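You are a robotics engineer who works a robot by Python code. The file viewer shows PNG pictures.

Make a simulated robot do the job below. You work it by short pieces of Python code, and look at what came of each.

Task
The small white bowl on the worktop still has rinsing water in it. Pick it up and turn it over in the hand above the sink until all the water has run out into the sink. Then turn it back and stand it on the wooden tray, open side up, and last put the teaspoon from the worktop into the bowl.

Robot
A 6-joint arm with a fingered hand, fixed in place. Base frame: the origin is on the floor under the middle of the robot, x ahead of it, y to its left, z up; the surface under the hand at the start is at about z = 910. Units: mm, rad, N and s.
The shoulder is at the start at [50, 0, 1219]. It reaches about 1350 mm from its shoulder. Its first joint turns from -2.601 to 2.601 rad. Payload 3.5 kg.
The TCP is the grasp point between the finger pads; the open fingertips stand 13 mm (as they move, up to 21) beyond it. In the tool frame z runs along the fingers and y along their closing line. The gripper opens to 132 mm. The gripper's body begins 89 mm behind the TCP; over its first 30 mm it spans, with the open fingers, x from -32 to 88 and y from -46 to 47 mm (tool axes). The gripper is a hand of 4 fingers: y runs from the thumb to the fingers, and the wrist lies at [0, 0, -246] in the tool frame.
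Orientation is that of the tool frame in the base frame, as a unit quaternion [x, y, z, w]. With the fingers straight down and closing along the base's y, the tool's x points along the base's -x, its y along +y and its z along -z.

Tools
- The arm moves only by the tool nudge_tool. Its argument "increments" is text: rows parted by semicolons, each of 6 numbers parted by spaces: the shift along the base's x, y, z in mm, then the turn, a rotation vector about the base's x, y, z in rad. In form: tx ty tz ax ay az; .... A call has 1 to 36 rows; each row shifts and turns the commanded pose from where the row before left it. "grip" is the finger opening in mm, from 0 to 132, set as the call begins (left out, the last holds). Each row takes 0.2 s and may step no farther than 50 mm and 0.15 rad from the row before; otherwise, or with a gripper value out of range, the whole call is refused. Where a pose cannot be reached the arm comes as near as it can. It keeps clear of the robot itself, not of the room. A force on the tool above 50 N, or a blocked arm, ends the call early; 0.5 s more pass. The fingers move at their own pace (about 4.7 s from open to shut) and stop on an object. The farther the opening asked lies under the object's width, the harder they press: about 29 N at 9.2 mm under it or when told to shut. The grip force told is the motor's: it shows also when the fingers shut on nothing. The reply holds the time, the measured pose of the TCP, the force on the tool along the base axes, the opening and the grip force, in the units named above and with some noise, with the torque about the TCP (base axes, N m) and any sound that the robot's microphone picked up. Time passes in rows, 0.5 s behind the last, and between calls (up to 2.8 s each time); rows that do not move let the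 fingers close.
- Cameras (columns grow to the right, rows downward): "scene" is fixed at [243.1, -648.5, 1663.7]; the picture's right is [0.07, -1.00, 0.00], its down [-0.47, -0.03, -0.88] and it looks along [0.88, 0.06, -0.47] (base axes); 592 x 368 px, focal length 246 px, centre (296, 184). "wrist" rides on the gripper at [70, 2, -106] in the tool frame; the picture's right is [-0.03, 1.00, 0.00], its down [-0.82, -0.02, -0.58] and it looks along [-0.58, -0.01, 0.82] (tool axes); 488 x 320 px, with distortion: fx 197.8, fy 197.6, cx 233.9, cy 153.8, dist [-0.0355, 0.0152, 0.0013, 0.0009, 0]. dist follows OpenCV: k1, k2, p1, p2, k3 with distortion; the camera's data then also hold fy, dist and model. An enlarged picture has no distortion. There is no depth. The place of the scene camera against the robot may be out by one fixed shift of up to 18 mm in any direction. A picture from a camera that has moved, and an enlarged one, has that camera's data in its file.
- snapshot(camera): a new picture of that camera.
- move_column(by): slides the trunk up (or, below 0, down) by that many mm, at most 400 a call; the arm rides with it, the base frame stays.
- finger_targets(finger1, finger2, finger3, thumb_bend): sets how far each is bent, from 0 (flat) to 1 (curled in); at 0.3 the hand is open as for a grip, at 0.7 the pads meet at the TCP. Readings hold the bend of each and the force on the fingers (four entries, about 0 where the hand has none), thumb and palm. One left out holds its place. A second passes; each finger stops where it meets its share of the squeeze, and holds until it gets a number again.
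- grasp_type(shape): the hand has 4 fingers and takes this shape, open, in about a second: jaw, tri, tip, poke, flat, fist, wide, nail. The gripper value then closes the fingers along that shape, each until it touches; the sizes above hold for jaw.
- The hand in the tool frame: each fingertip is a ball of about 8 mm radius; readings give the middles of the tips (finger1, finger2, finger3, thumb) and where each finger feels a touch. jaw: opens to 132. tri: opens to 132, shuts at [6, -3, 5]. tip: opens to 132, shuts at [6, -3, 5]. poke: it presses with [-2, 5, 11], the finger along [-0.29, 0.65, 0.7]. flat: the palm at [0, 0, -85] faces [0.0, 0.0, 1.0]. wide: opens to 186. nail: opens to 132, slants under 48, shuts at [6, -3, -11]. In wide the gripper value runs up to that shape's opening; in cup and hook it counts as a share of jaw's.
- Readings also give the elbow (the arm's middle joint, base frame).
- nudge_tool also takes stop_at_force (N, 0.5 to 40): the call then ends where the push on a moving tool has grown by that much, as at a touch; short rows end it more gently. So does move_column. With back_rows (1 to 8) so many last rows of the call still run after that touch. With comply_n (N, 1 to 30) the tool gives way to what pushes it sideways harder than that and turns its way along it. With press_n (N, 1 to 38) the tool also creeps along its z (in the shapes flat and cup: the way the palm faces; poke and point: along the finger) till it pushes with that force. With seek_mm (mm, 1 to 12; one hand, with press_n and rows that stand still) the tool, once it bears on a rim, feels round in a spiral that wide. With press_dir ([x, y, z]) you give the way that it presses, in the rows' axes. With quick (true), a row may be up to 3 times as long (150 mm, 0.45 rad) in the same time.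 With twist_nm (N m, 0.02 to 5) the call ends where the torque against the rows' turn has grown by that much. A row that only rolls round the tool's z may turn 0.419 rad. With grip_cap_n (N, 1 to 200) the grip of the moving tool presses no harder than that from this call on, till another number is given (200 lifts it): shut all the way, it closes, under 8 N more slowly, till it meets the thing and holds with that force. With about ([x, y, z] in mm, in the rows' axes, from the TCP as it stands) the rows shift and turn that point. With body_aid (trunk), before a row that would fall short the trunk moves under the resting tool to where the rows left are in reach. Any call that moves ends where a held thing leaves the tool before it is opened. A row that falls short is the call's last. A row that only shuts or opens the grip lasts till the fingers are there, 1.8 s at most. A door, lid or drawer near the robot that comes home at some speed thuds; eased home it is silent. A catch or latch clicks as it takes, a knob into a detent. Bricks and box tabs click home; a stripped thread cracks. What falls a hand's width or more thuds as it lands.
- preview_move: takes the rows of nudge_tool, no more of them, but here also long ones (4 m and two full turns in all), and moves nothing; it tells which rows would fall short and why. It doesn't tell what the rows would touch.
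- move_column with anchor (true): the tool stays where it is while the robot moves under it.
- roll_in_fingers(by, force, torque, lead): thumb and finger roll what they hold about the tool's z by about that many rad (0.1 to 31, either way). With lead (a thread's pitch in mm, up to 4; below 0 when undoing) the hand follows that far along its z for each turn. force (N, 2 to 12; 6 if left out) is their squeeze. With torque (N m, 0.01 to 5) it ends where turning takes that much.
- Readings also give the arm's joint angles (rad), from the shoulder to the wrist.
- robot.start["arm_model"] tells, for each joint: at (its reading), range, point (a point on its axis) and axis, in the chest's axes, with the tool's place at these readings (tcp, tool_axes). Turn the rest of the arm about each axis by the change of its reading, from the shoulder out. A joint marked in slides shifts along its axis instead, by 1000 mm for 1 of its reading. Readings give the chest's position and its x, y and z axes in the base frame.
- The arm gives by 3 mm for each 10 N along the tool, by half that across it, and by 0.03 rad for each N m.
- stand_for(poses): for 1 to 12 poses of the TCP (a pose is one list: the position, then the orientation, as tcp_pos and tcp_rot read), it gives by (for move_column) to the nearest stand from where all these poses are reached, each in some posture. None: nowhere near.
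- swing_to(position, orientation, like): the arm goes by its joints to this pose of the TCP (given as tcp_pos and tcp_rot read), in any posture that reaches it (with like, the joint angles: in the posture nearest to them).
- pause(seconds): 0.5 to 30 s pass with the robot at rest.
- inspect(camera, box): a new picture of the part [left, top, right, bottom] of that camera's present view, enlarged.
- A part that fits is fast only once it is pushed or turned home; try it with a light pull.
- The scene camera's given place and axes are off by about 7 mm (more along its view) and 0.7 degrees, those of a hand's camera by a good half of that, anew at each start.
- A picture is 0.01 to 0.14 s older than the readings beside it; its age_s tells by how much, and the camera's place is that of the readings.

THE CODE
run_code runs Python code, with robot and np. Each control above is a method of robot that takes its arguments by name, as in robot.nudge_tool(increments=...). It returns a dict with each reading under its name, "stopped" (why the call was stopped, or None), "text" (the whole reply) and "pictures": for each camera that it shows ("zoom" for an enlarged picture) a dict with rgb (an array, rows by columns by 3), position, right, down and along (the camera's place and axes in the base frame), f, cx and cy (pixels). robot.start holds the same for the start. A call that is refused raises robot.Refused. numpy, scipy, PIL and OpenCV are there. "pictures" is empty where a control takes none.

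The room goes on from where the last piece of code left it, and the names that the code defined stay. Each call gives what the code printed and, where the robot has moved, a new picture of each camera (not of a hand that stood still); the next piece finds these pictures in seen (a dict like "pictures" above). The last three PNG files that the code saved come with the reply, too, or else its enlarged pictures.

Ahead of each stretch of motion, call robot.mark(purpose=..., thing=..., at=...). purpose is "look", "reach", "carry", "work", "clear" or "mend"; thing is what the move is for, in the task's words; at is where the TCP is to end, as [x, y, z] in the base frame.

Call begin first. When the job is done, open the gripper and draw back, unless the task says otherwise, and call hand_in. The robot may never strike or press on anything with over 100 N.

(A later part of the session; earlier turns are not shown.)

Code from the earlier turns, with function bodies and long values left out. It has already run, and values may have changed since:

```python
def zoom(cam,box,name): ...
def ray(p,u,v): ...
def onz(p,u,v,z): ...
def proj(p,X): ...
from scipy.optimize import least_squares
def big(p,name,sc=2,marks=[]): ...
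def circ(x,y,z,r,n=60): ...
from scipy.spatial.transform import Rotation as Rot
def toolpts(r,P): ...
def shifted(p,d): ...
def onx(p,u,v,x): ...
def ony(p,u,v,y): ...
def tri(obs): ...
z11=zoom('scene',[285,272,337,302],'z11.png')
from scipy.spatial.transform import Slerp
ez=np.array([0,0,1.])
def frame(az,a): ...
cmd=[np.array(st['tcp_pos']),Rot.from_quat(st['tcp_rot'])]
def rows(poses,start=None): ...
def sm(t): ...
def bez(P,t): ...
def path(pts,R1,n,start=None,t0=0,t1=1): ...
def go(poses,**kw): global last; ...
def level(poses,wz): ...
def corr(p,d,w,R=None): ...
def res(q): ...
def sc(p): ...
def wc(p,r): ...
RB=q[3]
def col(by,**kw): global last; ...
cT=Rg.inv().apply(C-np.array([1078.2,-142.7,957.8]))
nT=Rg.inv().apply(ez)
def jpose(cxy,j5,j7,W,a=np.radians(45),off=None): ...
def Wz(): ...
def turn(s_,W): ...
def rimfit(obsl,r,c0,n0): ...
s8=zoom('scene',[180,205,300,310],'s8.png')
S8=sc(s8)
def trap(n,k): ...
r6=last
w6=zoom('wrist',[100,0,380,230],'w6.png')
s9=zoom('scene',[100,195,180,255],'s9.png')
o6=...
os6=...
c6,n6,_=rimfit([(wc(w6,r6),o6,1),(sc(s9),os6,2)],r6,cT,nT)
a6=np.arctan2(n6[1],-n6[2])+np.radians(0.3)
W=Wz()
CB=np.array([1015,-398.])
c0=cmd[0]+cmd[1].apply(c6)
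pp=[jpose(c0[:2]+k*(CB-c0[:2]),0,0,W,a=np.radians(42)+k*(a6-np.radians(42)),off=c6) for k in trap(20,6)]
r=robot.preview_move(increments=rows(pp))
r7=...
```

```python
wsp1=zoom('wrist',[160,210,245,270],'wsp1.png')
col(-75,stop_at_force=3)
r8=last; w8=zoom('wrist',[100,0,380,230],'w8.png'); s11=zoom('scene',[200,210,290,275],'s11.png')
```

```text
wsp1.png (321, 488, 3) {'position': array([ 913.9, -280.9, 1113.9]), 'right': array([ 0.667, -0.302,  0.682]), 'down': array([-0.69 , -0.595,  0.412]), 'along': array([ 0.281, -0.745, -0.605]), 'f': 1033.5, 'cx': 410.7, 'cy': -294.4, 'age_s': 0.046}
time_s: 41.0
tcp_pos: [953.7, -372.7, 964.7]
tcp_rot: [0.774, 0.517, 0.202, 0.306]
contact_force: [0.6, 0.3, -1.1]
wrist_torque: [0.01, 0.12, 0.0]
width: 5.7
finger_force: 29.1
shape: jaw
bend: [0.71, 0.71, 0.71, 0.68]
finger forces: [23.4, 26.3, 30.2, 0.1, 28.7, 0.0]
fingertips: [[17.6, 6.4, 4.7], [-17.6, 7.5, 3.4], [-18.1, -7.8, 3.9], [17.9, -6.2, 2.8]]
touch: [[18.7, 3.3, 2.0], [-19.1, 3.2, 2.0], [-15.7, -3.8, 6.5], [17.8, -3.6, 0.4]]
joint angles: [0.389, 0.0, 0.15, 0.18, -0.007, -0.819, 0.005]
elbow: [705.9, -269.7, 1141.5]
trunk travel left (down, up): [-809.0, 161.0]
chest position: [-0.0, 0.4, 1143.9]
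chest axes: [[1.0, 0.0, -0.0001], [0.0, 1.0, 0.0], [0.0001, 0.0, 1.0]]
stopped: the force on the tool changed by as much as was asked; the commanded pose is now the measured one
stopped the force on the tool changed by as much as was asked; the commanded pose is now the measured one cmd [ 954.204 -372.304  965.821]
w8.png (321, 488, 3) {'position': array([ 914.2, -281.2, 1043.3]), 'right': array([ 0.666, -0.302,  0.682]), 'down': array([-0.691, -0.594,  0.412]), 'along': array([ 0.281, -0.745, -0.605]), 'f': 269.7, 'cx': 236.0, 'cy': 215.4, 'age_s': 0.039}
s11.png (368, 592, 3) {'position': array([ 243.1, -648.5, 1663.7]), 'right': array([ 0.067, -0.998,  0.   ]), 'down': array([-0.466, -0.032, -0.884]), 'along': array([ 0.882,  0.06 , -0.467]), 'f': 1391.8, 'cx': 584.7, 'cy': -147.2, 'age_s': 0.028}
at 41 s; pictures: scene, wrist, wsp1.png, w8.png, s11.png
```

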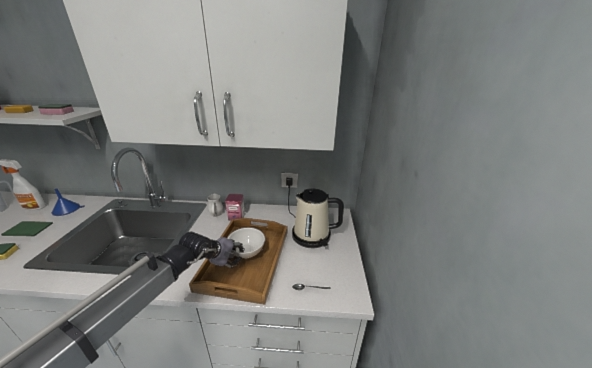

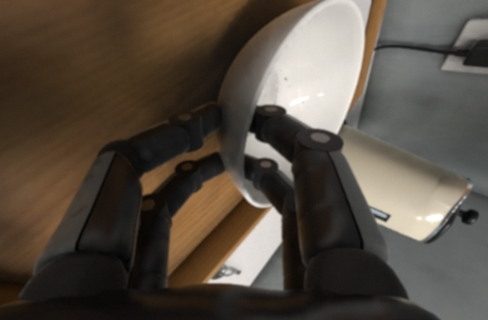

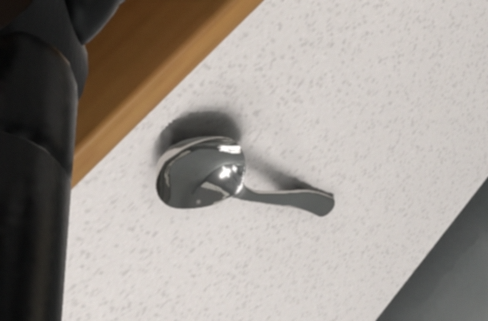

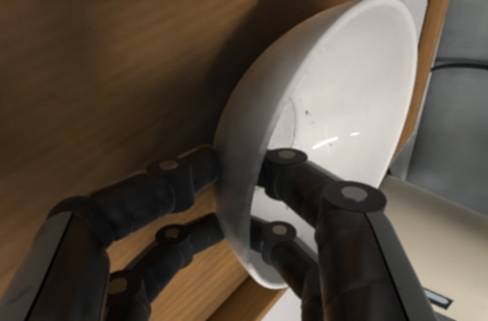

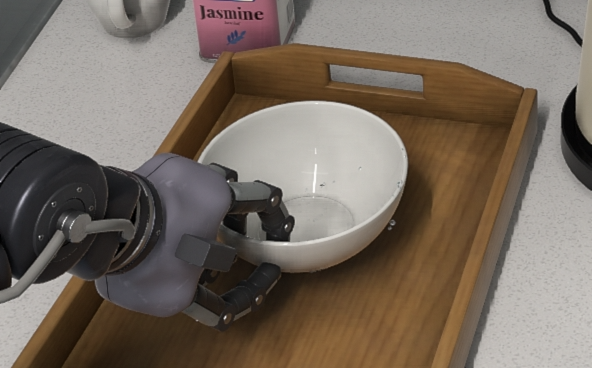

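```python
cmd[:]=[np.array(last['tcp_pos']),Rot.from_quat(last['tcp_rot'])]
uu=cmd[1].apply(ez)*[1,1,0]; uu/=np.linalg.norm(uu)
robot.mark(purpose='clear',thing='small white bowl',at=(cmd[0]-6*uu+85*ez).round(1).tolist())
p0=cmd[0].copy()
go([(p0-6*uu*sm((i-4)/4),cmd[1]) for i in range(1,9)],grip=42)
if last['width']>38: col(85)
r9=last
Z11=sc(z11); WS=wc(wsp1,r7)
for n_,a,b in [('tip',(84,181),(163,200)),('neck',(235,175),(245,193)),('end',(522,196),(334,203))]:
    print(n_,tri([(Z11,*a),(WS,*b)]),[ (onz(Z11,*a,z).round(1),onz(WS,*b,z).round(1)) for z in (912,920)])
print('width',[(onz(Z11,a,b1,916)-onz(Z11,a,b2,916)).round(1) for a,b1,b2 in[(160,144,221),(245,168,180),(300,170,186),(350,174,194),(400,179,202),(500,182,208)]])
s12=zoom('scene',[200,210,340,310],'s12.png')
s13=zoom('scene',[288,274,336,300],'s13.png'); big(s13,'a.png',2)
```

```text
time_s: 44.1
tcp_pos: [947.8, -370.8, 963.9]
tcp_rot: [0.774, 0.517, 0.202, 0.306]
contact_force: [0.7, 0.2, 0.1]
wrist_torque: [-0.02, 0.01, 0.0]
width: 42.0
finger_force: 0.1
shape: jaw
bend: [0.57, 0.57, 0.57, 0.57]
finger forces: [0.0, 0.0, 0.1, 0.0, 0.0, 0.0]
fingertips: [[17.6, 29.0, 4.8], [-18.0, 28.8, 5.2], [-17.8, -28.4, 4.4], [18.6, -28.3, 5.0]]
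joint angles: [0.391, 0.0, 0.147, 0.176, -0.007, -0.819, 0.005]
elbow: [698.2, -268.9, 1143.5]
joints allow a turn about the tool's z of: [2.967, -2.967]
trunk travel left (down, up): [-809.0, 161.0]
chest position: [-0.1, 0.4, 1143.9]
chest axes: [[1.0, 0.0, 0.0], [0.0, 1.0, 0.0], [0.0, 0.0, 1.0]]
stopped None cmd [ 948.17  -370.372  964.7  ] [0.774 0.517 0.202 0.306]
time_s: 45.6
tcp_pos: [948.0, -371.4, 1049.0]
tcp_rot: [0.773, 0.517, 0.203, 0.306]
contact_force: [0.1, 0.8, -0.5]
wrist_torque: [0.01, 0.01, 0.0]
width: 42.0
finger_force: 0.1
shape: jaw
bend: [0.57, 0.57, 0.57, 0.57]
finger forces: [0.0, 0.0, 0.1, 0.0, 0.0, 0.0]
fingertips: [[17.6, 29.0, 4.8], [-18.0, 28.8, 5.2], [-17.8, -28.4, 4.4], [18.6, -28.3, 5.0]]
joint angles: [0.391, 0.0, 0.147, 0.176, -0.005, -0.82, 0.003]
elbow: [701.2, -268.6, 1229.7]
trunk travel left (down, up): [-894.0, 76.0]
chest position: [-0.9, -0.2, 1228.0]
chest axes: [[1.0, 0.0, 0.0], [0.0, 1.0, 0.0], [0.0, 0.0, 1.0]]
stopped None cmd [ 948.17  -370.372 1049.7  ]
tip (array([ 848.979, -596.537,  929.621]), [0.3, 0.3]) [(array([ 863.1, -595.3,  912. ]), array([ 842.8, -626.4,  912. ])), (array([ 856.5, -595.8,  920. ]), array([ 845.7, -613. ,  920. ]))]
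neck (array([ 860.674, -643.265,  923.979]), [1.5, 1.5]) [(array([ 868.8, -642.7,  912. ]), array([ 858.1, -668. ,  912. ])), (array([ 862.2, -642.7,  920. ]), array([ 860.3, -653. ,  920. ]))]
end (array([ 871.196, -733.782,  910.742]), [2.2, 2.2]) [(array([ 867.5, -732.7,  912. ]), array([ 872.7, -734.7,  912. ])), (array([ 861. , -731.7,  920. ]), array([ 874.4, -717.1,  920. ]))]
width [array([28.7,  1.6, -0. ]), array([4.5, 0.1, 0. ]), array([6. , 0.1, 0. ]), array([ 7.5, -0. ,  0. ]), array([ 8.6, -0.2,  0. ]), array([ 9.7, -0.5,  0. ])]
s12.png (368, 592, 3) {'position': array([ 243.1, -648.5, 1663.7]), 'right': array([ 0.067, -0.998,  0.   ]), 'down': array([-0.466, -0.032, -0.884]), 'along': array([ 0.882,  0.06 , -0.467]), 'f': 904.7, 'cx': 391.7, 'cy': -95.7, 'age_s': 0.045}
s13.png (368, 592, 3) {'position': array([ 243.1, -648.5, 1663.7]), 'right': array([ 0.067, -0.998,  0.   ]), 'down': array([-0.466, -0.032, -0.884]), 'along': array([ 0.882,  0.06 , -0.467]), 'f': 3031.9, 'cx': 98.7, 'cy': -1086.3, 'age_s': 0.045}
at 46 s; pictures: scene, wrist, s12.png, s13.png, a.png
```

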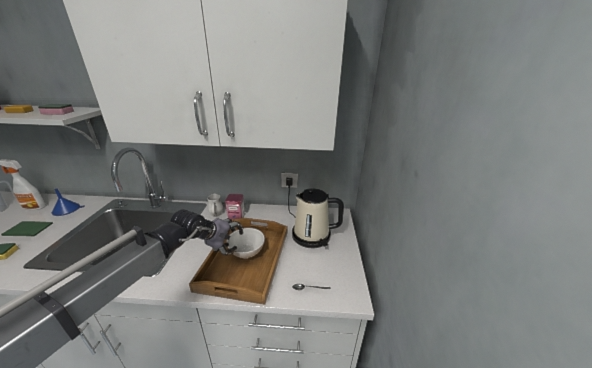

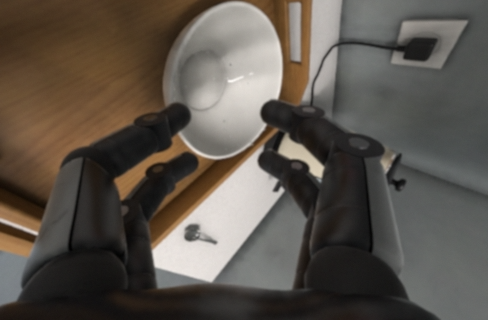

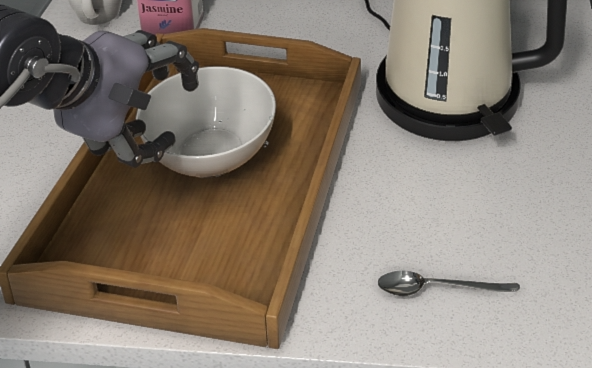

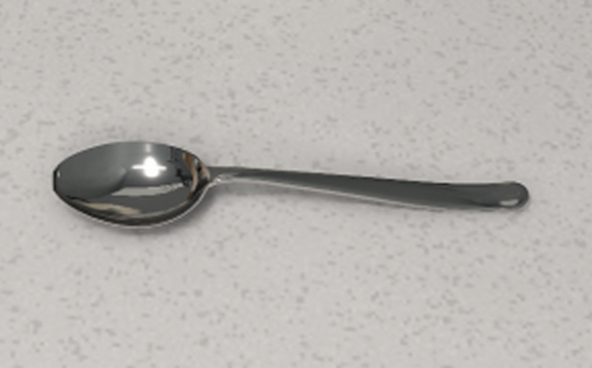

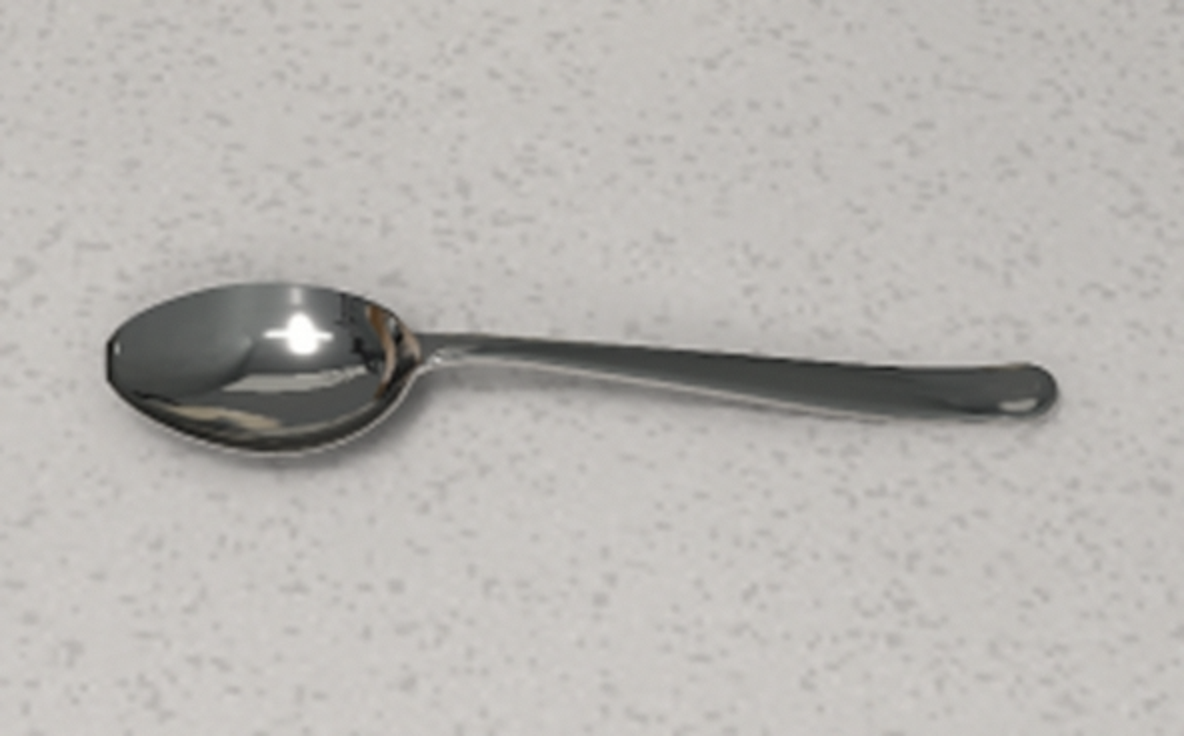

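```python
wb=zoom('wrist',[120,0,340,190],'wb.png'); wsp2=zoom('wrist',[160,205,245,265],'wsp2.png')
W=Wz(); p0=cmd[0].copy(); SP=np.array([863,-668,923.5])
Rsp=frame(np.radians(5.8),0); sl=Slerp([0,1],Rot.concatenate([cmd[1],Rsp]))
pp=level([(bez([p0,[890,-480,0],SP],k),sl(min(1,k))) for k in trap(16,6)],W)
r=robot.preview_move(increments=rows(pp)); print(r['text'])
if 'every row is in reach' in r:
    robot.mark(purpose='reach',thing='teaspoon',at=SP.tolist())
    go(pp,grip=26)
    r10=last; w10=zoom('wrist',[140,0,340,200],'w10.png'); s14=zoom('scene',[200,210,340,310],'s14.png'); big(wc(w10,r10),'a.png',3,[toolpts(r10,r10['fingertips'])]); big(wb,'b.png',2)
```

```text
wb.png (321, 488, 3) {'position': array([ 908.2, -278.7, 1128.2]), 'right': array([ 0.667, -0.301,  0.682]), 'down': array([-0.69 , -0.596,  0.411]), 'along': array([ 0.282, -0.745, -0.605]), 'f': 326.5, 'cx': 251.0, 'cy': 260.5, 'age_s': 0.023}
wsp2.png (321, 488, 3) {'position': array([ 908.2, -278.7, 1128.2]), 'right': array([ 0.667, -0.301,  0.682]), 'down': array([-0.69 , -0.596,  0.411]), 'along': array([ 0.282, -0.745, -0.605]), 'f': 1034.9, 'cx': 410.9, 'cy': -268.5, 'age_s': 0.023}
every row is in reach
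fingertips at the last pose, as now bent (base frame): [[890.0, -647.0, 977.0], [894.0, -683.0, 977.0], [836.0, -689.0, 977.0], [833.0, -653.0, 977.0]]
time_s: 49.3
tcp_pos: [861.8, -669.1, 982.8]
tcp_rot: [0.669, 0.743, 0.0, 0.0]
contact_force: [-0.3, 0.2, -0.7]
wrist_torque: [0.03, -0.01, 0.01]
width: 25.2
finger_force: 0.0
shape: jaw
bend: [0.62, 0.62, 0.62, 0.62]
finger forces: [0.1, 0.0, 0.0, 0.1, 0.1, 0.0]
fingertips: [[17.4, 21.3, 4.6], [-18.1, 20.5, 5.0], [-18.6, -21.4, 5.2], [18.5, -21.2, 4.8]]
joint angles: [0.689, 0.0, 0.272, 0.3, 0.0, -1.571, -0.792]
elbow: [788.2, -605.2, 1228.0]
joints allow a turn about the tool's z of: [3.665, -2.094]
trunk travel left (down, up): [-894.0, 76.0]
chest position: [-0.9, -0.2, 1228.4]
chest axes: [[1.0, 0.0, 0.0], [0.0, 1.0, 0.0], [0.0, 0.0, 1.0]]
stopped None cmd [ 863.    -668.     983.528] [0.67  0.742 0.    0.   ]
w10.png (321, 488, 3) {'position': array([ 855.6, -599. , 1090.1]), 'right': array([ 0.997,  0.078, -0.001]), 'down': array([ 0.064, -0.815,  0.577]), 'along': array([ 0.044, -0.575, -0.817]), 'f': 310.8, 'cx': 234.4, 'cy': 247.8, 'age_s': 0.054}
s14.png (368, 592, 3) {'position': array([ 243.1, -648.5, 1663.7]), 'right': array([ 0.067, -0.998,  0.   ]), 'down': array([-0.466, -0.032, -0.884]), 'along': array([ 0.882,  0.06 , -0.467]), 'f': 904.7, 'cx': 391.7, 'cy': -95.7, 'age_s': 0.043}
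at 49 s; pictures: scene, wrist, s14.png, a.png, b.png
```

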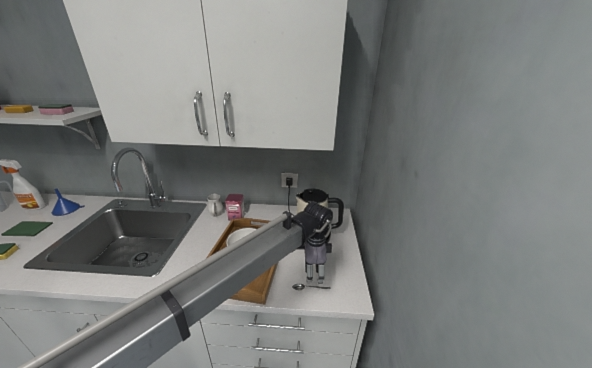

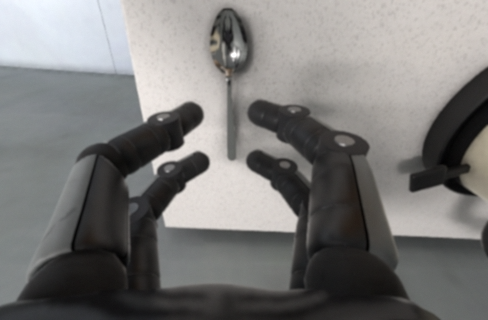

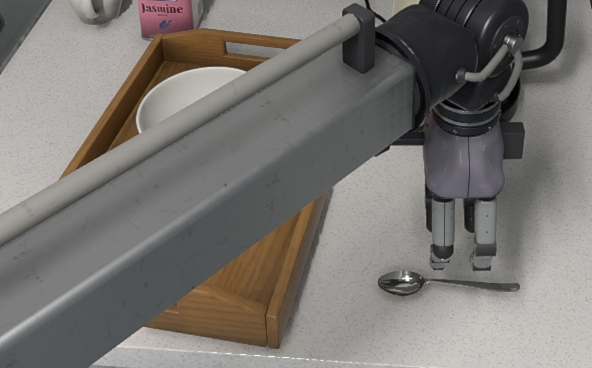

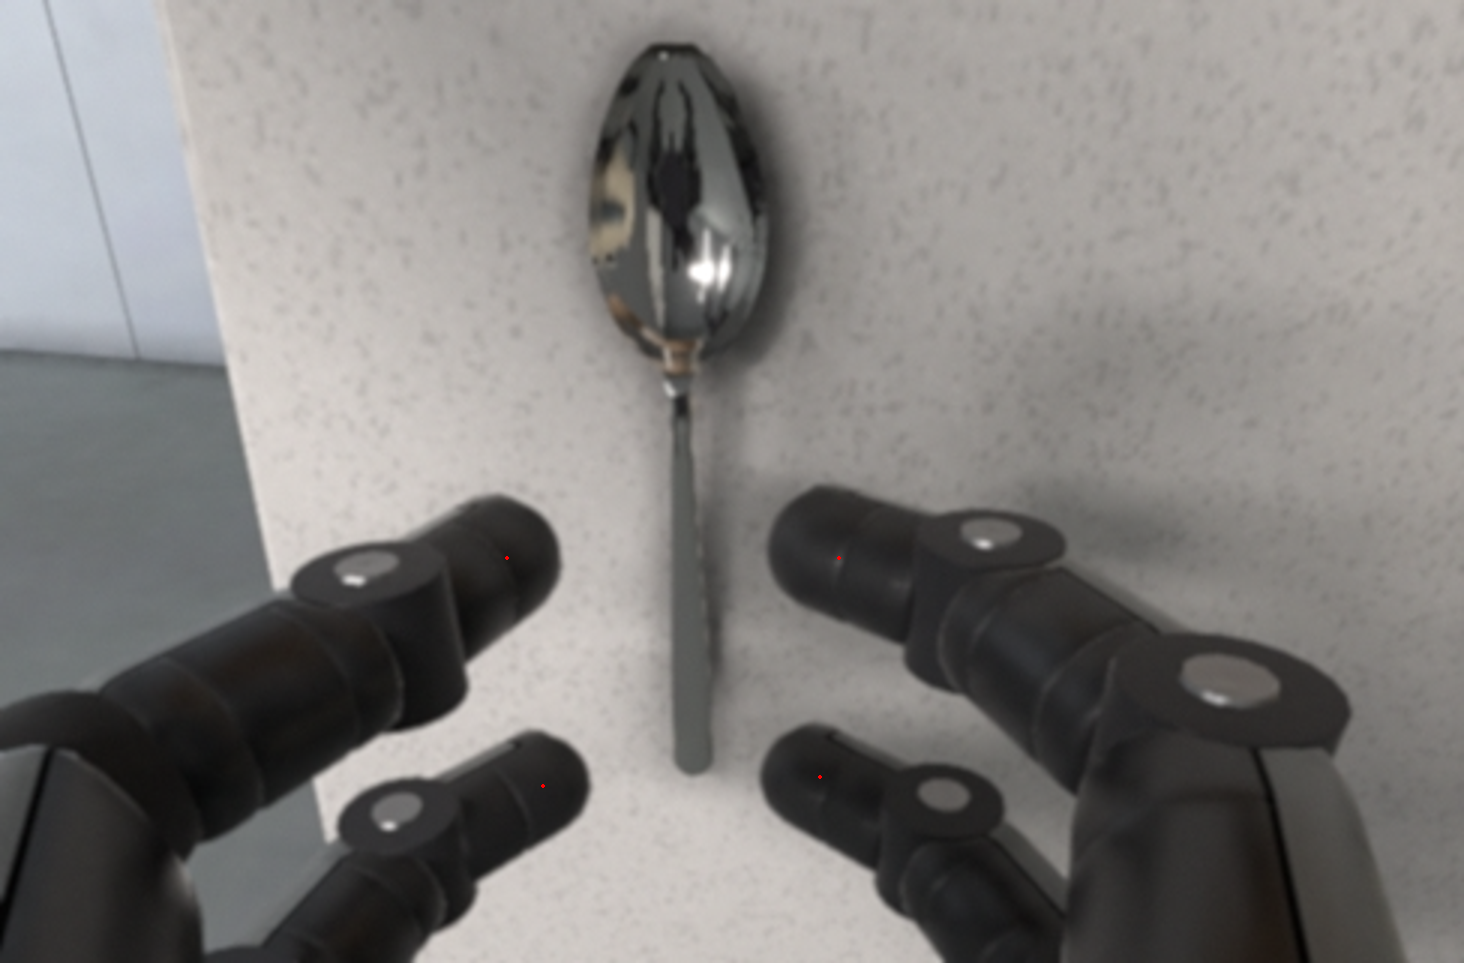

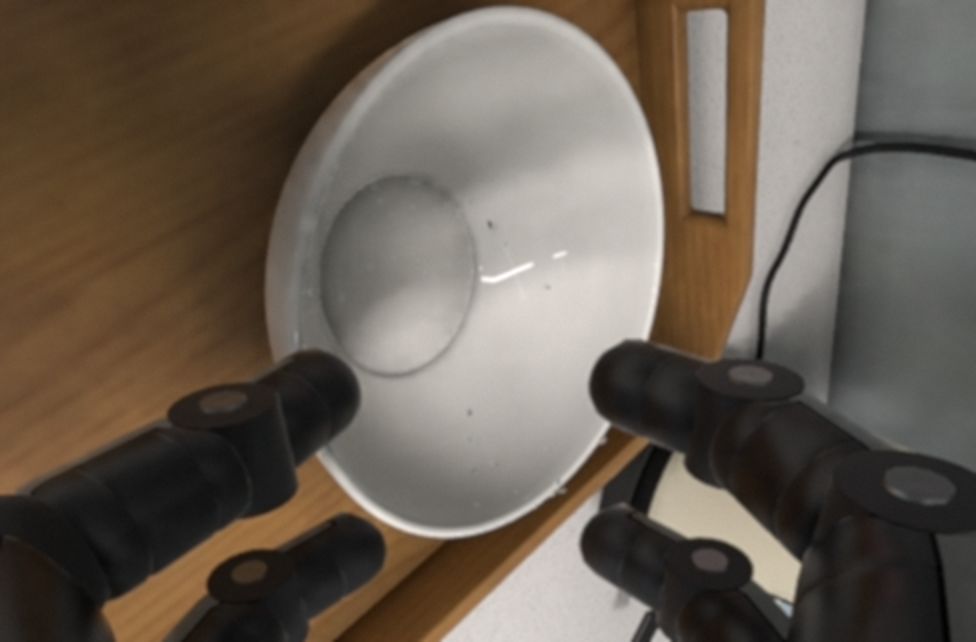

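```python
W10=wc(w10,r10); S13=sc(s13)
Xt,e=tri([(W10,672/3,44/3),(S13,107/2,362/2)]); print(Xt,e)
Xe,e=tri([(W10,693/3,772/3),(S13,1057/2,388/2)]); print(Xe,e)
Xn,e=tri([(W10,680/3,385/3),(S13,438/2,348/2)]); print(Xn,e)
d=(Xt-Xe)*[1,1,0]; d/=np.linalg.norm(d); nn=np.cross(d,ez); print(d,np.degrees(np.arctan2(-d[0],d[1])))
for a,b in [(107,362),(270,369),(430,349),(480,348),(540,353),(600,360),(700,372),(800,385),(870,392),(930,394),(1000,392),(1057,388)]:
    o,dd=ray(S13,a/2,b/2); X=o+dd*((Xt-o)@nn)/(dd@nn); print(X.round(1))
ob=np.array([(500,5),(560,17),(610,60),(645,130),(663,220),(655,310),(600,445),(540,508),(480,534),(430,538),(380,520),(330,473),(287,330),(291,250),(320,160),(370,82),(430,27)])/2
osb=np.array([(136,113),(148,90),(180,72),(215,67),(250,73),(271,90),(276,110),(264,135),(235,153),(200,158)])
WB=wc(wb,r9); S12=sc(s12)
def res(q):
    return [(np.hypot(*(onz(p,a,b,q[2])[:2]-q[:2]))-RB)/sg for p,pts,sg in((WB,ob,1),(S12,osb,2)) for a,b in pts]
s=least_squares(res,[1015,-398,987]); CB=s.x; print(CB,s.fun.round(1))
fl=np.array([(400,176),(450,195),(476,260),(455,340),(395,375),(340,345),(321,280),(345,205)])/2
for z in (922,926,930,934): print(z,[round(float(np.hypot(*(onz(WB,a,b,z)[:2]-CB[:2]))),1) for a,b in fl])
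```

```text
[ 855.274 -596.344  921.439] [0.6, 0.6]
[ 867.825 -732.91   913.462] [0.5, 0.5]
[ 859.388 -643.266  923.711] [0.2, 0.2]
[-0.092  0.996  0.   ] 5.250854729328149
[ 855.2 -595.8  921.5]
[ 857.4 -619.1  919.5]
[ 859.5 -641.9  923.2]
[ 860.1 -649.1  923.2]
[ 860.9 -657.7  922. ]
[ 861.7 -666.4  920.3]
[ 863.  -680.8  917.5]
[ 864.4 -695.4  914.4]
[ 865.3 -705.6  912.7]
[ 866.1 -714.3  912.1]
[ 867.  -724.4  912.3]
[ 867.8 -732.6  912.9]
[1011.844 -395.398  988.207] [ 0.6  0.5 -0.4 -1.5 -0.3  0.2  1.8  1.3 -0.8 -0.9 -1.2 -0.7  0.   0.6
  0.4  0.2  0.7  0.5  1.7  0.9 -0.6 -0.4 -0.2  0.6  2.   2.   0. ]
922 [34.0, 39.2, 42.3, 41.8, 36.3, 30.3, 27.7, 30.0]
926 [33.9, 37.3, 38.8, 38.3, 34.6, 31.2, 30.0, 31.7]
930 [34.1, 35.5, 35.4, 34.8, 33.2, 32.3, 32.4, 33.6]
934 [34.5, 33.9, 32.0, 31.4, 32.1, 33.6, 34.7, 35.6]
at 49 s; pictures: none, as the robot has not moved
```

```python
Rsp=Rot.from_rotvec(nn*np.radians(7))*frame(np.radians(5.25),0); print(Rsp.as_matrix())
SP=np.array([861.9,-668.9,925.4]); W=Wz()
pp=level(path([SP+[0.5,0.5,0]],Rsp,4),W)
r=robot.preview_move(increments=rows(pp)); print(r['text'])
if 'every row is in reach' in r and Rsp.apply([1,0,0])[2]>0:
    robot.mark(purpose='reach',thing='teaspoon',at=SP.tolist())
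    go(pp,grip=21)
    col(SP[2]-(last['tcp_pos'][2]+cmd[0][2])/2,stop_at_force=3)
    r11=last; w11=zoom('wrist',[120,0,340,230],'w11.png'); s15=zoom('scene',[286,266,340,302],'s15.png'); big(wc(w11,r11),'a.png',3,[toolpts(r11,r11['fingertips'])]); big(s15,'b.png',2); print(toolpts(r11,r11['fingertips']))
```

```text
[[-0.091  0.996 -0.011]
 [ 0.988  0.092  0.121]
 [ 0.122 -0.    -0.993]]
every row is in reach
fingertips at the last pose, as now bent (base frame): [[882.0, -648.0, 981.0], [884.0, -684.0, 977.0], [843.0, -687.0, 977.0], [840.0, -652.0, 981.0]]
time_s: 50.4
tcp_pos: [860.7, -669.3, 984.6]
tcp_rot: [0.674, 0.736, 0.042, -0.043]
contact_force: [0.0, -0.2, 0.7]
wrist_torque: [-0.01, 0.0, -0.02]
width: 20.7
finger_force: 0.1
shape: jaw
bend: [0.64, 0.64, 0.64, 0.64]
finger forces: [0.0, 0.1, 0.1, 0.0, 0.1, 0.1]
fingertips: [[17.2, 17.7, 5.4], [-17.8, 18.0, 4.9], [-17.9, -18.2, 5.3], [17.8, -19.0, 4.8]]
joint angles: [0.709, 0.0, 0.283, 0.309, 0.086, -1.655, -0.794]
elbow: [788.8, -634.5, 1230.4]
joints allow a turn about the tool's z of: [3.665, -2.094]
trunk travel left (down, up): [-894.0, 76.0]
chest position: [-0.9, -0.2, 1228.4]
chest axes: [[1.0, 0.0, 0.0], [0.0, 1.0, 0.0], [0.0, 0.0, 1.0]]
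stopped None cmd [ 862.4   -668.4    985.364] [ 0.673  0.737  0.041 -0.045]
time_s: 54.7
tcp_pos: [861.3, -667.4, 927.4]
tcp_rot: [0.674, 0.736, 0.041, -0.042]
contact_force: [0.1, 0.1, 1.4]
wrist_torque: [0.02, -0.02, 0.03]
width: 21.0
finger_force: 0.0
shape: jaw
bend: [0.64, 0.64, 0.64, 0.64]
finger forces: [0.1, 1.0, 0.7, 0.0, 0.0, 0.0]
fingertips: [[17.2, 17.7, 5.4], [-17.8, 18.0, 4.9], [-17.9, -18.2, 5.3], [17.8, -19.0, 4.8]]
touch: [-, [-23.1, 17.0, 14.8], [-23.0, -16.8, 13.7], -]
joint angles: [0.709, 0.0, 0.283, 0.309, 0.086, -1.653, -0.792]
elbow: [790.0, -635.3, 1174.2]
trunk travel left (down, up): [-837.0, 133.0]
chest position: [-0.6, -0.2, 1171.0]
chest axes: [[1.0, 0.0, 0.0001], [0.0, 1.0, -0.0001], [-0.0001, 0.0001, 1.0]]
stopped: the force on the tool changed by as much as was asked; the commanded pose is now the measured one
stopped the force on the tool changed by as much as was asked; the commanded pose is now the measured one cmd [ 862.4   -668.4    928.164]
w11.png (321, 488, 3) {'position': array([ 857.1, -611.2, 1041.2]), 'right': array([0.998, 0.063, 0.001]), 'down': array([ 0.055, -0.877,  0.478]), 'along': array([ 0.03 , -0.477, -0.878]), 'f': 270.1, 'cx': 249.8, 'cy': 215.5, 'age_s': 0.032}
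s15.png (368, 592, 3) {'position': array([ 243.1, -648.5, 1663.7]), 'right': array([ 0.067, -0.998,  0.   ]), 'down': array([-0.466, -0.032, -0.884]), 'along': array([ 0.882,  0.06 , -0.467]), 'f': 2513.0, 'cx': 122.2, 'cy': -838.2, 'age_s': 0.054}
[[ 877.393 -648.203  924.119]
 [ 880.754 -682.859  920.516]
 [ 844.699 -686.081  919.971]
 [ 840.786 -650.893  924.648]]
at 55 s; pictures: scene, wrist, s15.png, a.png, b.png
```

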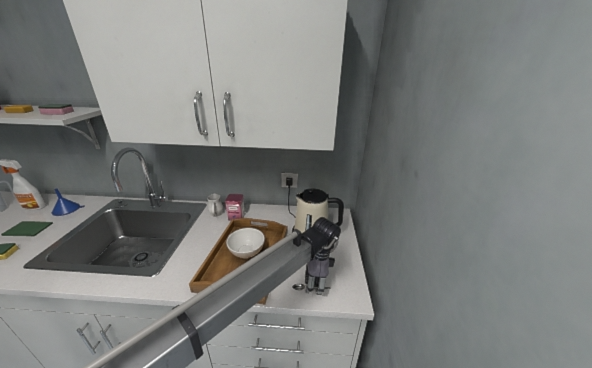

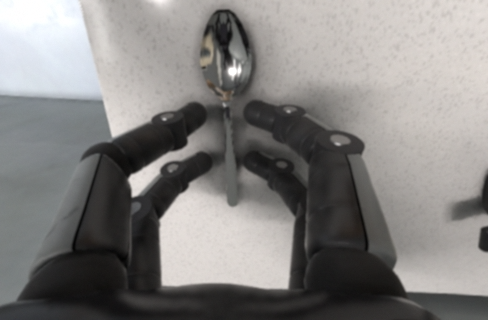

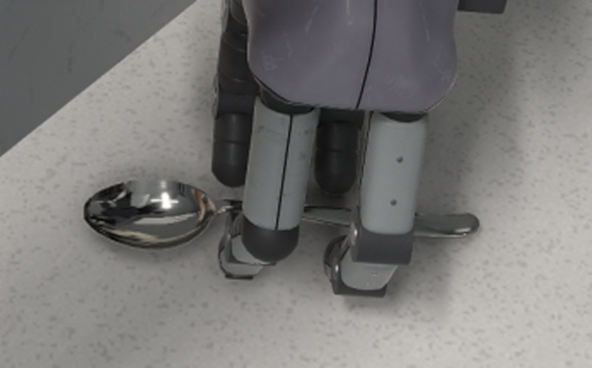

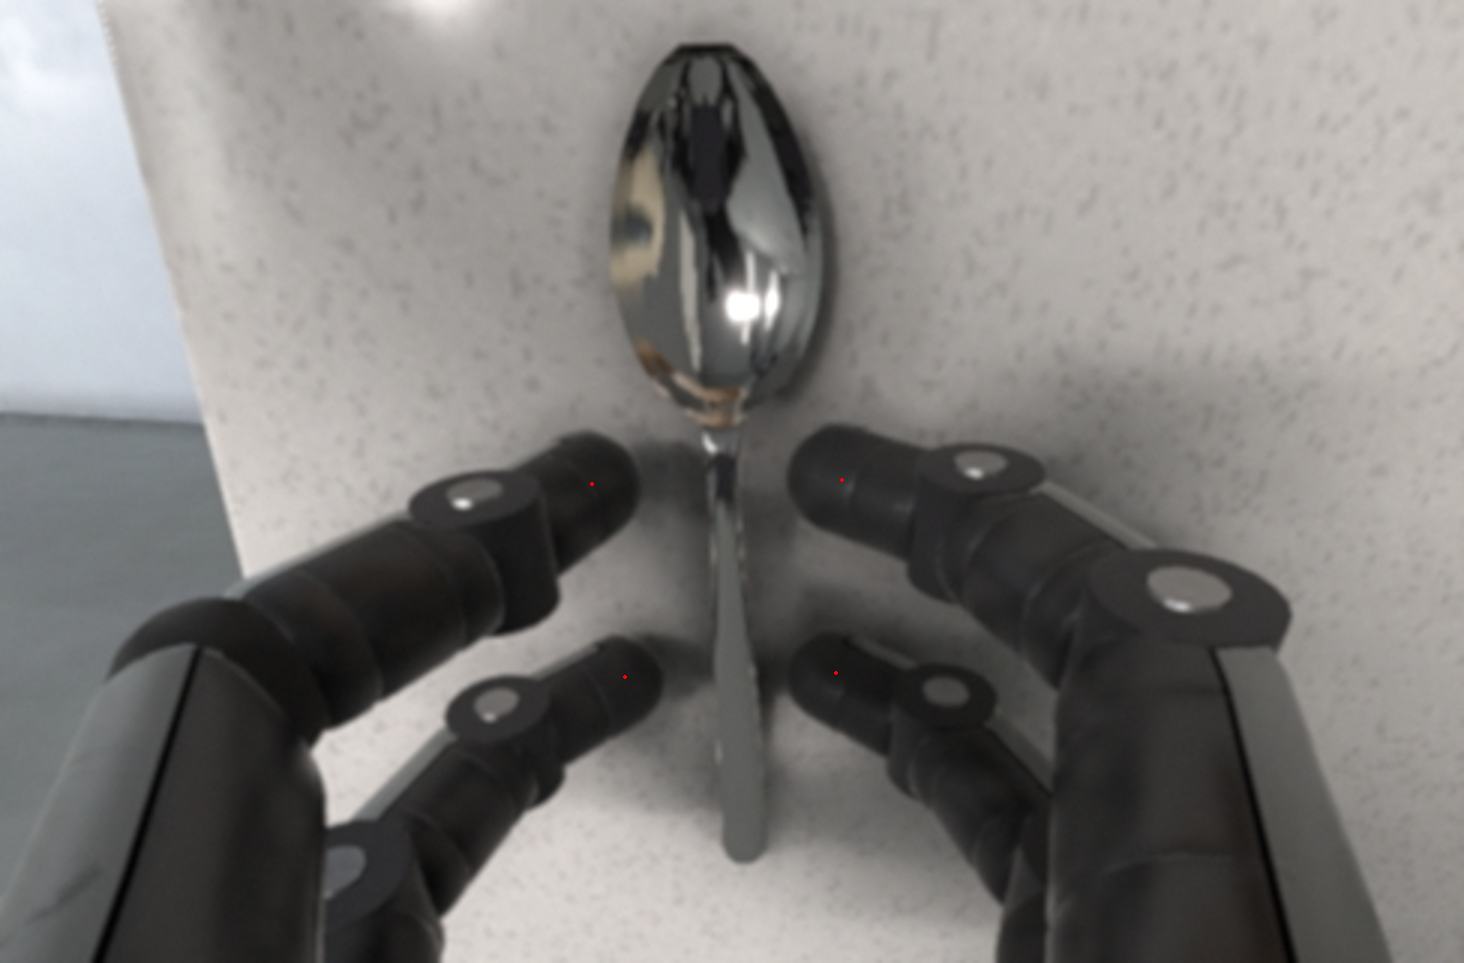

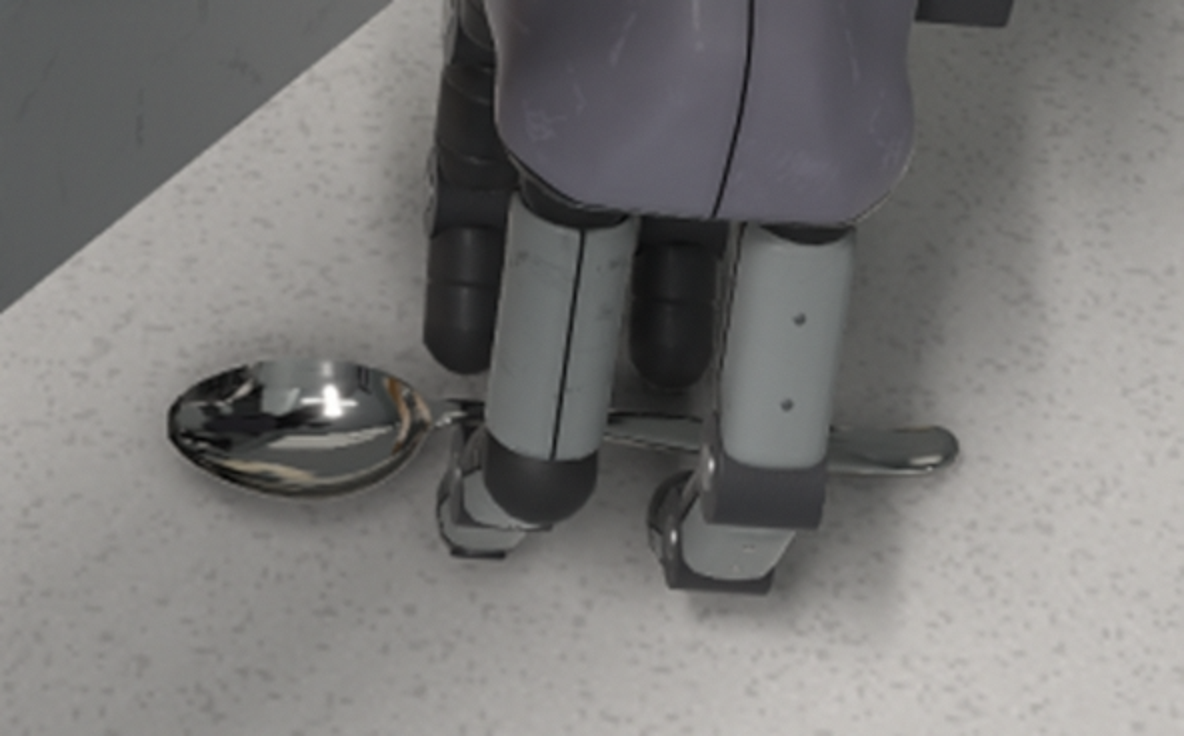

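```python
cmd[:]=[np.array(last['tcp_pos']),Rot.from_quat(last['tcp_rot'])]
go([tuple(cmd)]*6,grip=0,grip_cap_n=10)
r12=last; w12=zoom('wrist',[120,0,340,230],'w12.png'); s16=zoom('scene',[286,266,340,302],'s16.png'); big(w12,'a.png',2)
```

```text
time_s: 57.0
tcp_pos: [862.5, -668.3, 928.5]
tcp_rot: [0.675, 0.736, 0.042, -0.042]
contact_force: [1.5, -1.5, 16.8]
mean force: [0.81, -0.71, 8.38]
wrist_torque: [0.04, 0.01, -0.06]
width: 2.2
finger_force: 4.6
shape: jaw
bend: [0.71, 0.71, 0.71, 0.71]
finger forces: [7.4, 8.4, 7.3, 0.0, 5.5, 0.1]
fingertips: [[18.1, 7.3, 4.3], [-17.7, 5.8, 3.3], [-17.9, -6.3, 3.1], [18.3, -6.3, 4.1]]
touch: [[19.2, 2.6, 8.4], [-18.3, 2.3, 7.1], [-17.2, -1.8, 7.2], [17.9, -2.4, 8.1]]
joint angles: [0.709, 0.0, 0.283, 0.309, 0.086, -1.653, -0.792]
elbow: [789.3, -633.2, 1170.2]
joints allow a turn about the tool's z of: [3.665, -2.094]
trunk travel left (down, up): [-837.0, 133.0]
chest position: [-1.8, 1.0, 1171.5]
chest axes: [[1.0, 0.0, 0.0013], [0.0, 1.0, -0.001], [-0.0013, 0.001, 1.0]]
stopped None cmd [ 861.3 -667.4  927.4] [ 0.674  0.736  0.041 -0.042]
w12.png (321, 488, 3) {'position': array([ 859.1, -611.4, 1043.8]), 'right': array([0.998, 0.061, 0.001]), 'down': array([ 0.053, -0.877,  0.478]), 'along': array([ 0.03 , -0.477, -0.878]), 'f': 270.1, 'cx': 249.8, 'cy': 215.5, 'age_s': 0.04}
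s16.png (368, 592, 3) {'position': array([ 243.1, -648.5, 1663.7]), 'right': array([ 0.067, -0.998,  0.   ]), 'down': array([-0.466, -0.032, -0.884]), 'along': array([ 0.882,  0.06 , -0.467]), 'f': 2513.0, 'cx': 122.2, 'cy': -838.2, 'age_s': 0.03}
at 57 s; pictures: scene, wrist, w12.png, s16.png, a.png
```

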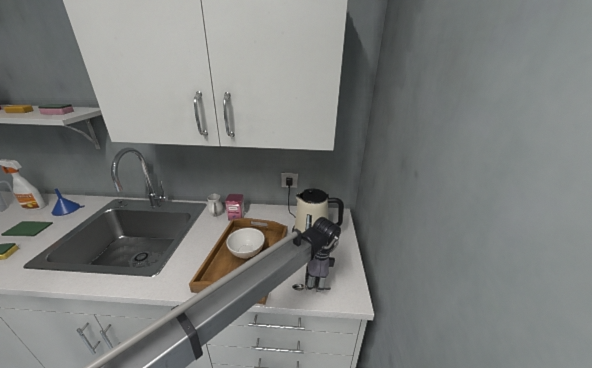

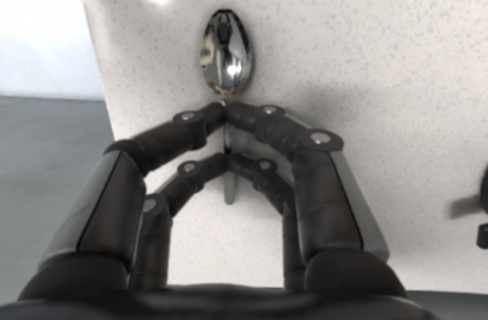

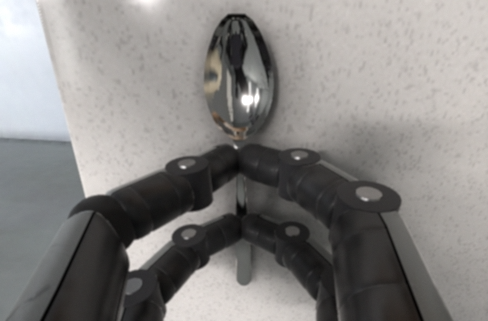

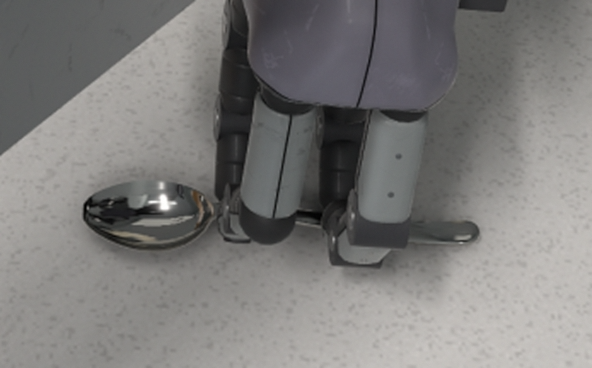

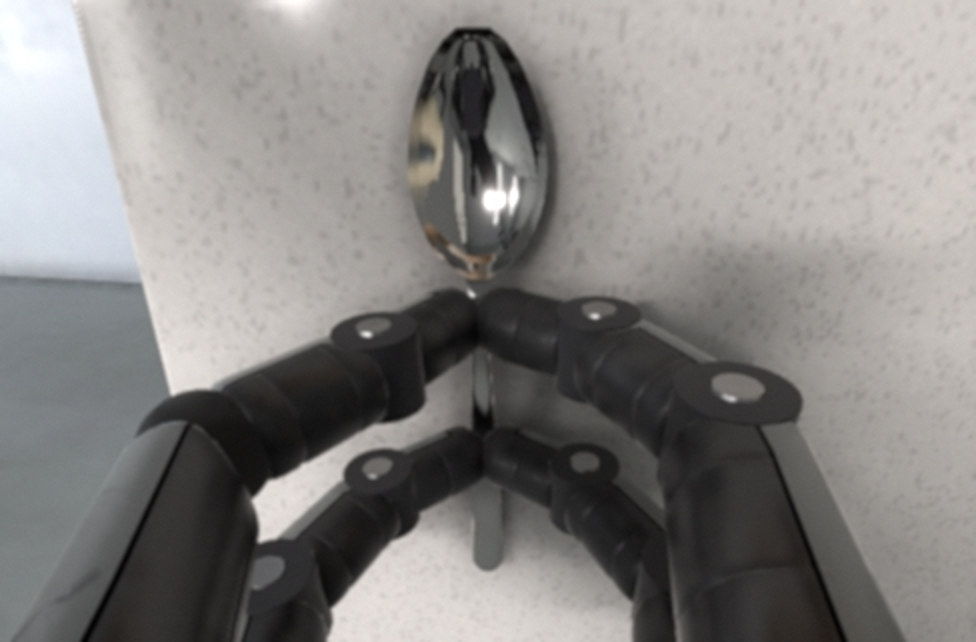

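```python
robot.mark(purpose='carry',thing='teaspoon',at=[1012,-420,972])
col(10)
r13=last; w13=zoom('wrist',[120,0,340,230],'w13.png'); s17=zoom('scene',[286,266,340,302],'s17.png'); big(w13,'a.png',2)
```

```text
time_s: 58.2
tcp_pos: [861.9, -668.9, 936.5]
tcp_rot: [0.674, 0.736, 0.04, -0.043]
contact_force: [0.0, -1.0, 0.7]
wrist_torque: [0.02, -0.01, -0.05]
width: 0.0
finger_force: 9.6
shape: jaw
bend: [0.71, 0.71, 0.71, 0.71]
finger forces: [0.1, 0.0, 0.1, 0.0, 0.0, 0.1]
fingertips: [[17.5, 4.7, 4.2], [-18.0, 5.6, 3.8], [-18.2, -5.2, 3.7], [18.3, -6.3, 4.1]]
joint angles: [0.709, 0.0, 0.283, 0.309, 0.086, -1.655, -0.794]
elbow: [788.5, -633.0, 1180.5]
trunk travel left (down, up): [-847.0, 123.0]
chest position: [1.1, 0.9, 1180.5]
chest axes: [[1.0, 0.0, -0.0001], [0.0, 1.0, 0.0], [0.0001, 0.0, 1.0]]
stopped: the held thing left the tool; the commanded pose is now the measured one
stopped the held thing left the tool; the commanded pose is now the measured one cmd [ 861.3 -667.4  935.4]
w13.png (321, 488, 3) {'position': array([ 857.2, -612.4, 1050.7]), 'right': array([ 0.998,  0.064, -0.001]), 'down': array([ 0.057, -0.877,  0.477]), 'along': array([ 0.029, -0.477, -0.879]), 'f': 270.1, 'cx': 249.8, 'cy': 215.5, 'age_s': 0.03}
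s17.png (368, 592, 3) {'position': array([ 243.1, -648.5, 1663.7]), 'right': array([ 0.067, -0.998,  0.   ]), 'down': array([-0.466, -0.032, -0.884]), 'along': array([ 0.882,  0.06 , -0.467]), 'f': 2513.0, 'cx': 122.2, 'cy': -838.2, 'age_s': 0.052}
at 58 s; pictures: scene, wrist, w13.png, s17.png, a.png
```

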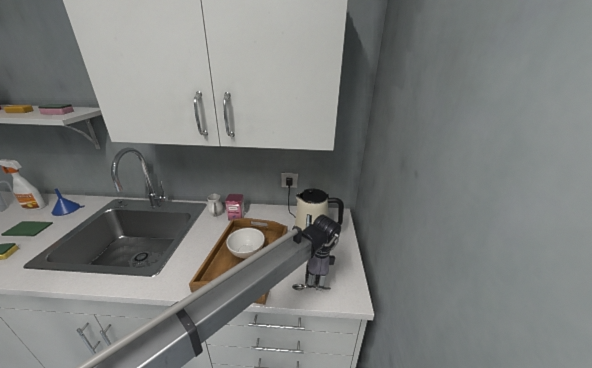

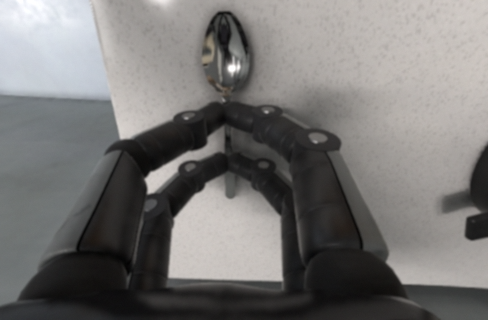

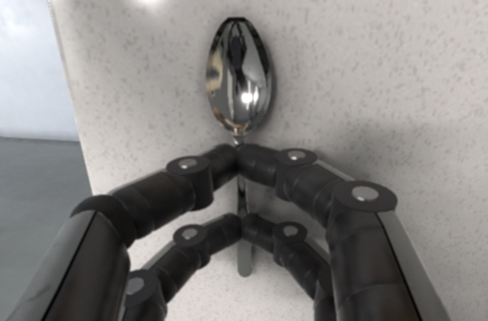

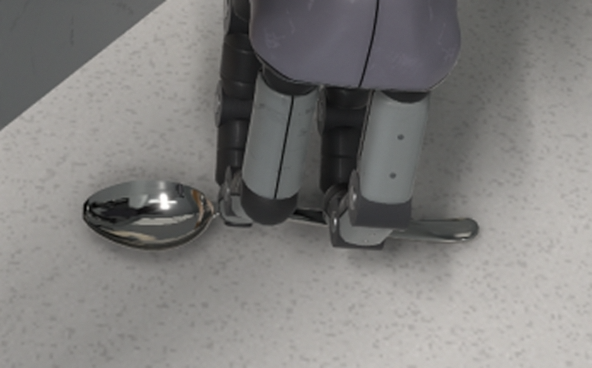

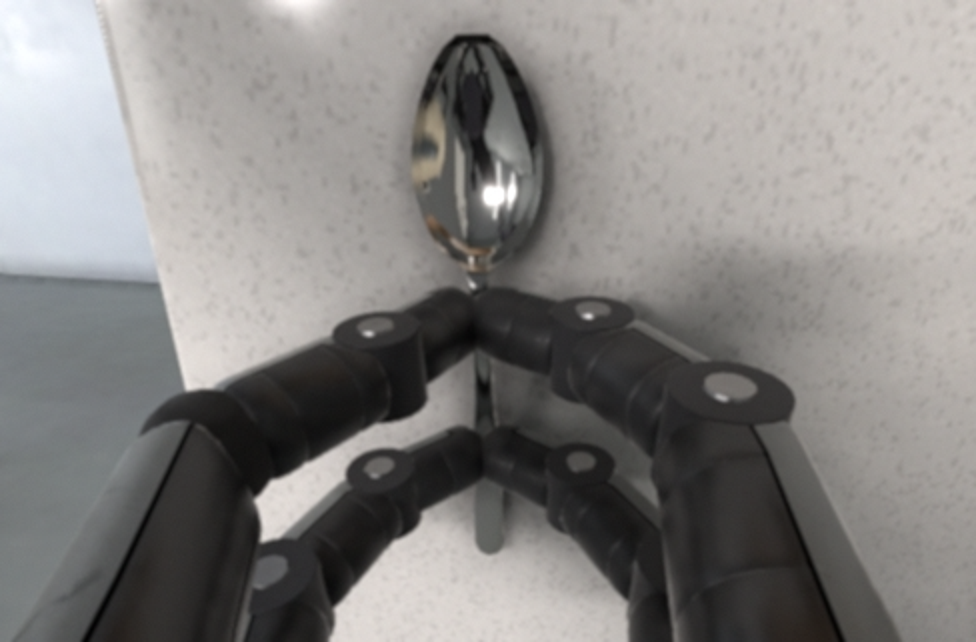

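```python
robot.mark(purpose='mend',thing='teaspoon',at=[864,-663,912])
last=robot.grasp_type(shape='nail'); print(last['text'])
s18=zoom('scene',[270,250,360,315],'s18.png')
```

```text
time_s: 59.1
tcp_pos: [861.9, -668.9, 936.6]
tcp_rot: [0.674, 0.736, 0.04, -0.043]
contact_force: [-0.8, -0.1, -1.0]
wrist_torque: [0.03, 0.03, 0.01]
width: 131.4
finger_force: 0.0
shape: nail
bend: [0.31, 0.31, 0.31, 0.31]
finger forces: [0.0, 0.1, 0.0, 0.0, 0.0, 0.1]
fingertips: [[18.0, 71.7, 5.8], [-17.4, 73.1, 6.2], [-18.2, -71.5, 6.1], [17.8, -72.3, 7.2]]
joint angles: [0.709, 0.0, 0.283, 0.309, 0.086, -1.655, -0.794]
elbow: [788.5, -633.0, 1180.5]
trunk travel left (down, up): [-847.0, 123.0]
chest position: [1.0, 0.9, 1180.5]
chest axes: [[1.0, 0.0, 0.0], [0.0, 1.0, 0.0], [0.0, 0.0, 1.0]]
s18.png (368, 592, 3) {'position': array([ 243.1, -648.5, 1663.7]), 'right': array([ 0.067, -0.998,  0.   ]), 'down': array([-0.466, -0.032, -0.884]), 'along': array([ 0.882,  0.06 , -0.467]), 'f': 1391.8, 'cx': 188.4, 'cy': -373.7, 'age_s': 0.049}
at 59 s; pictures: scene, wrist, s18.png
```

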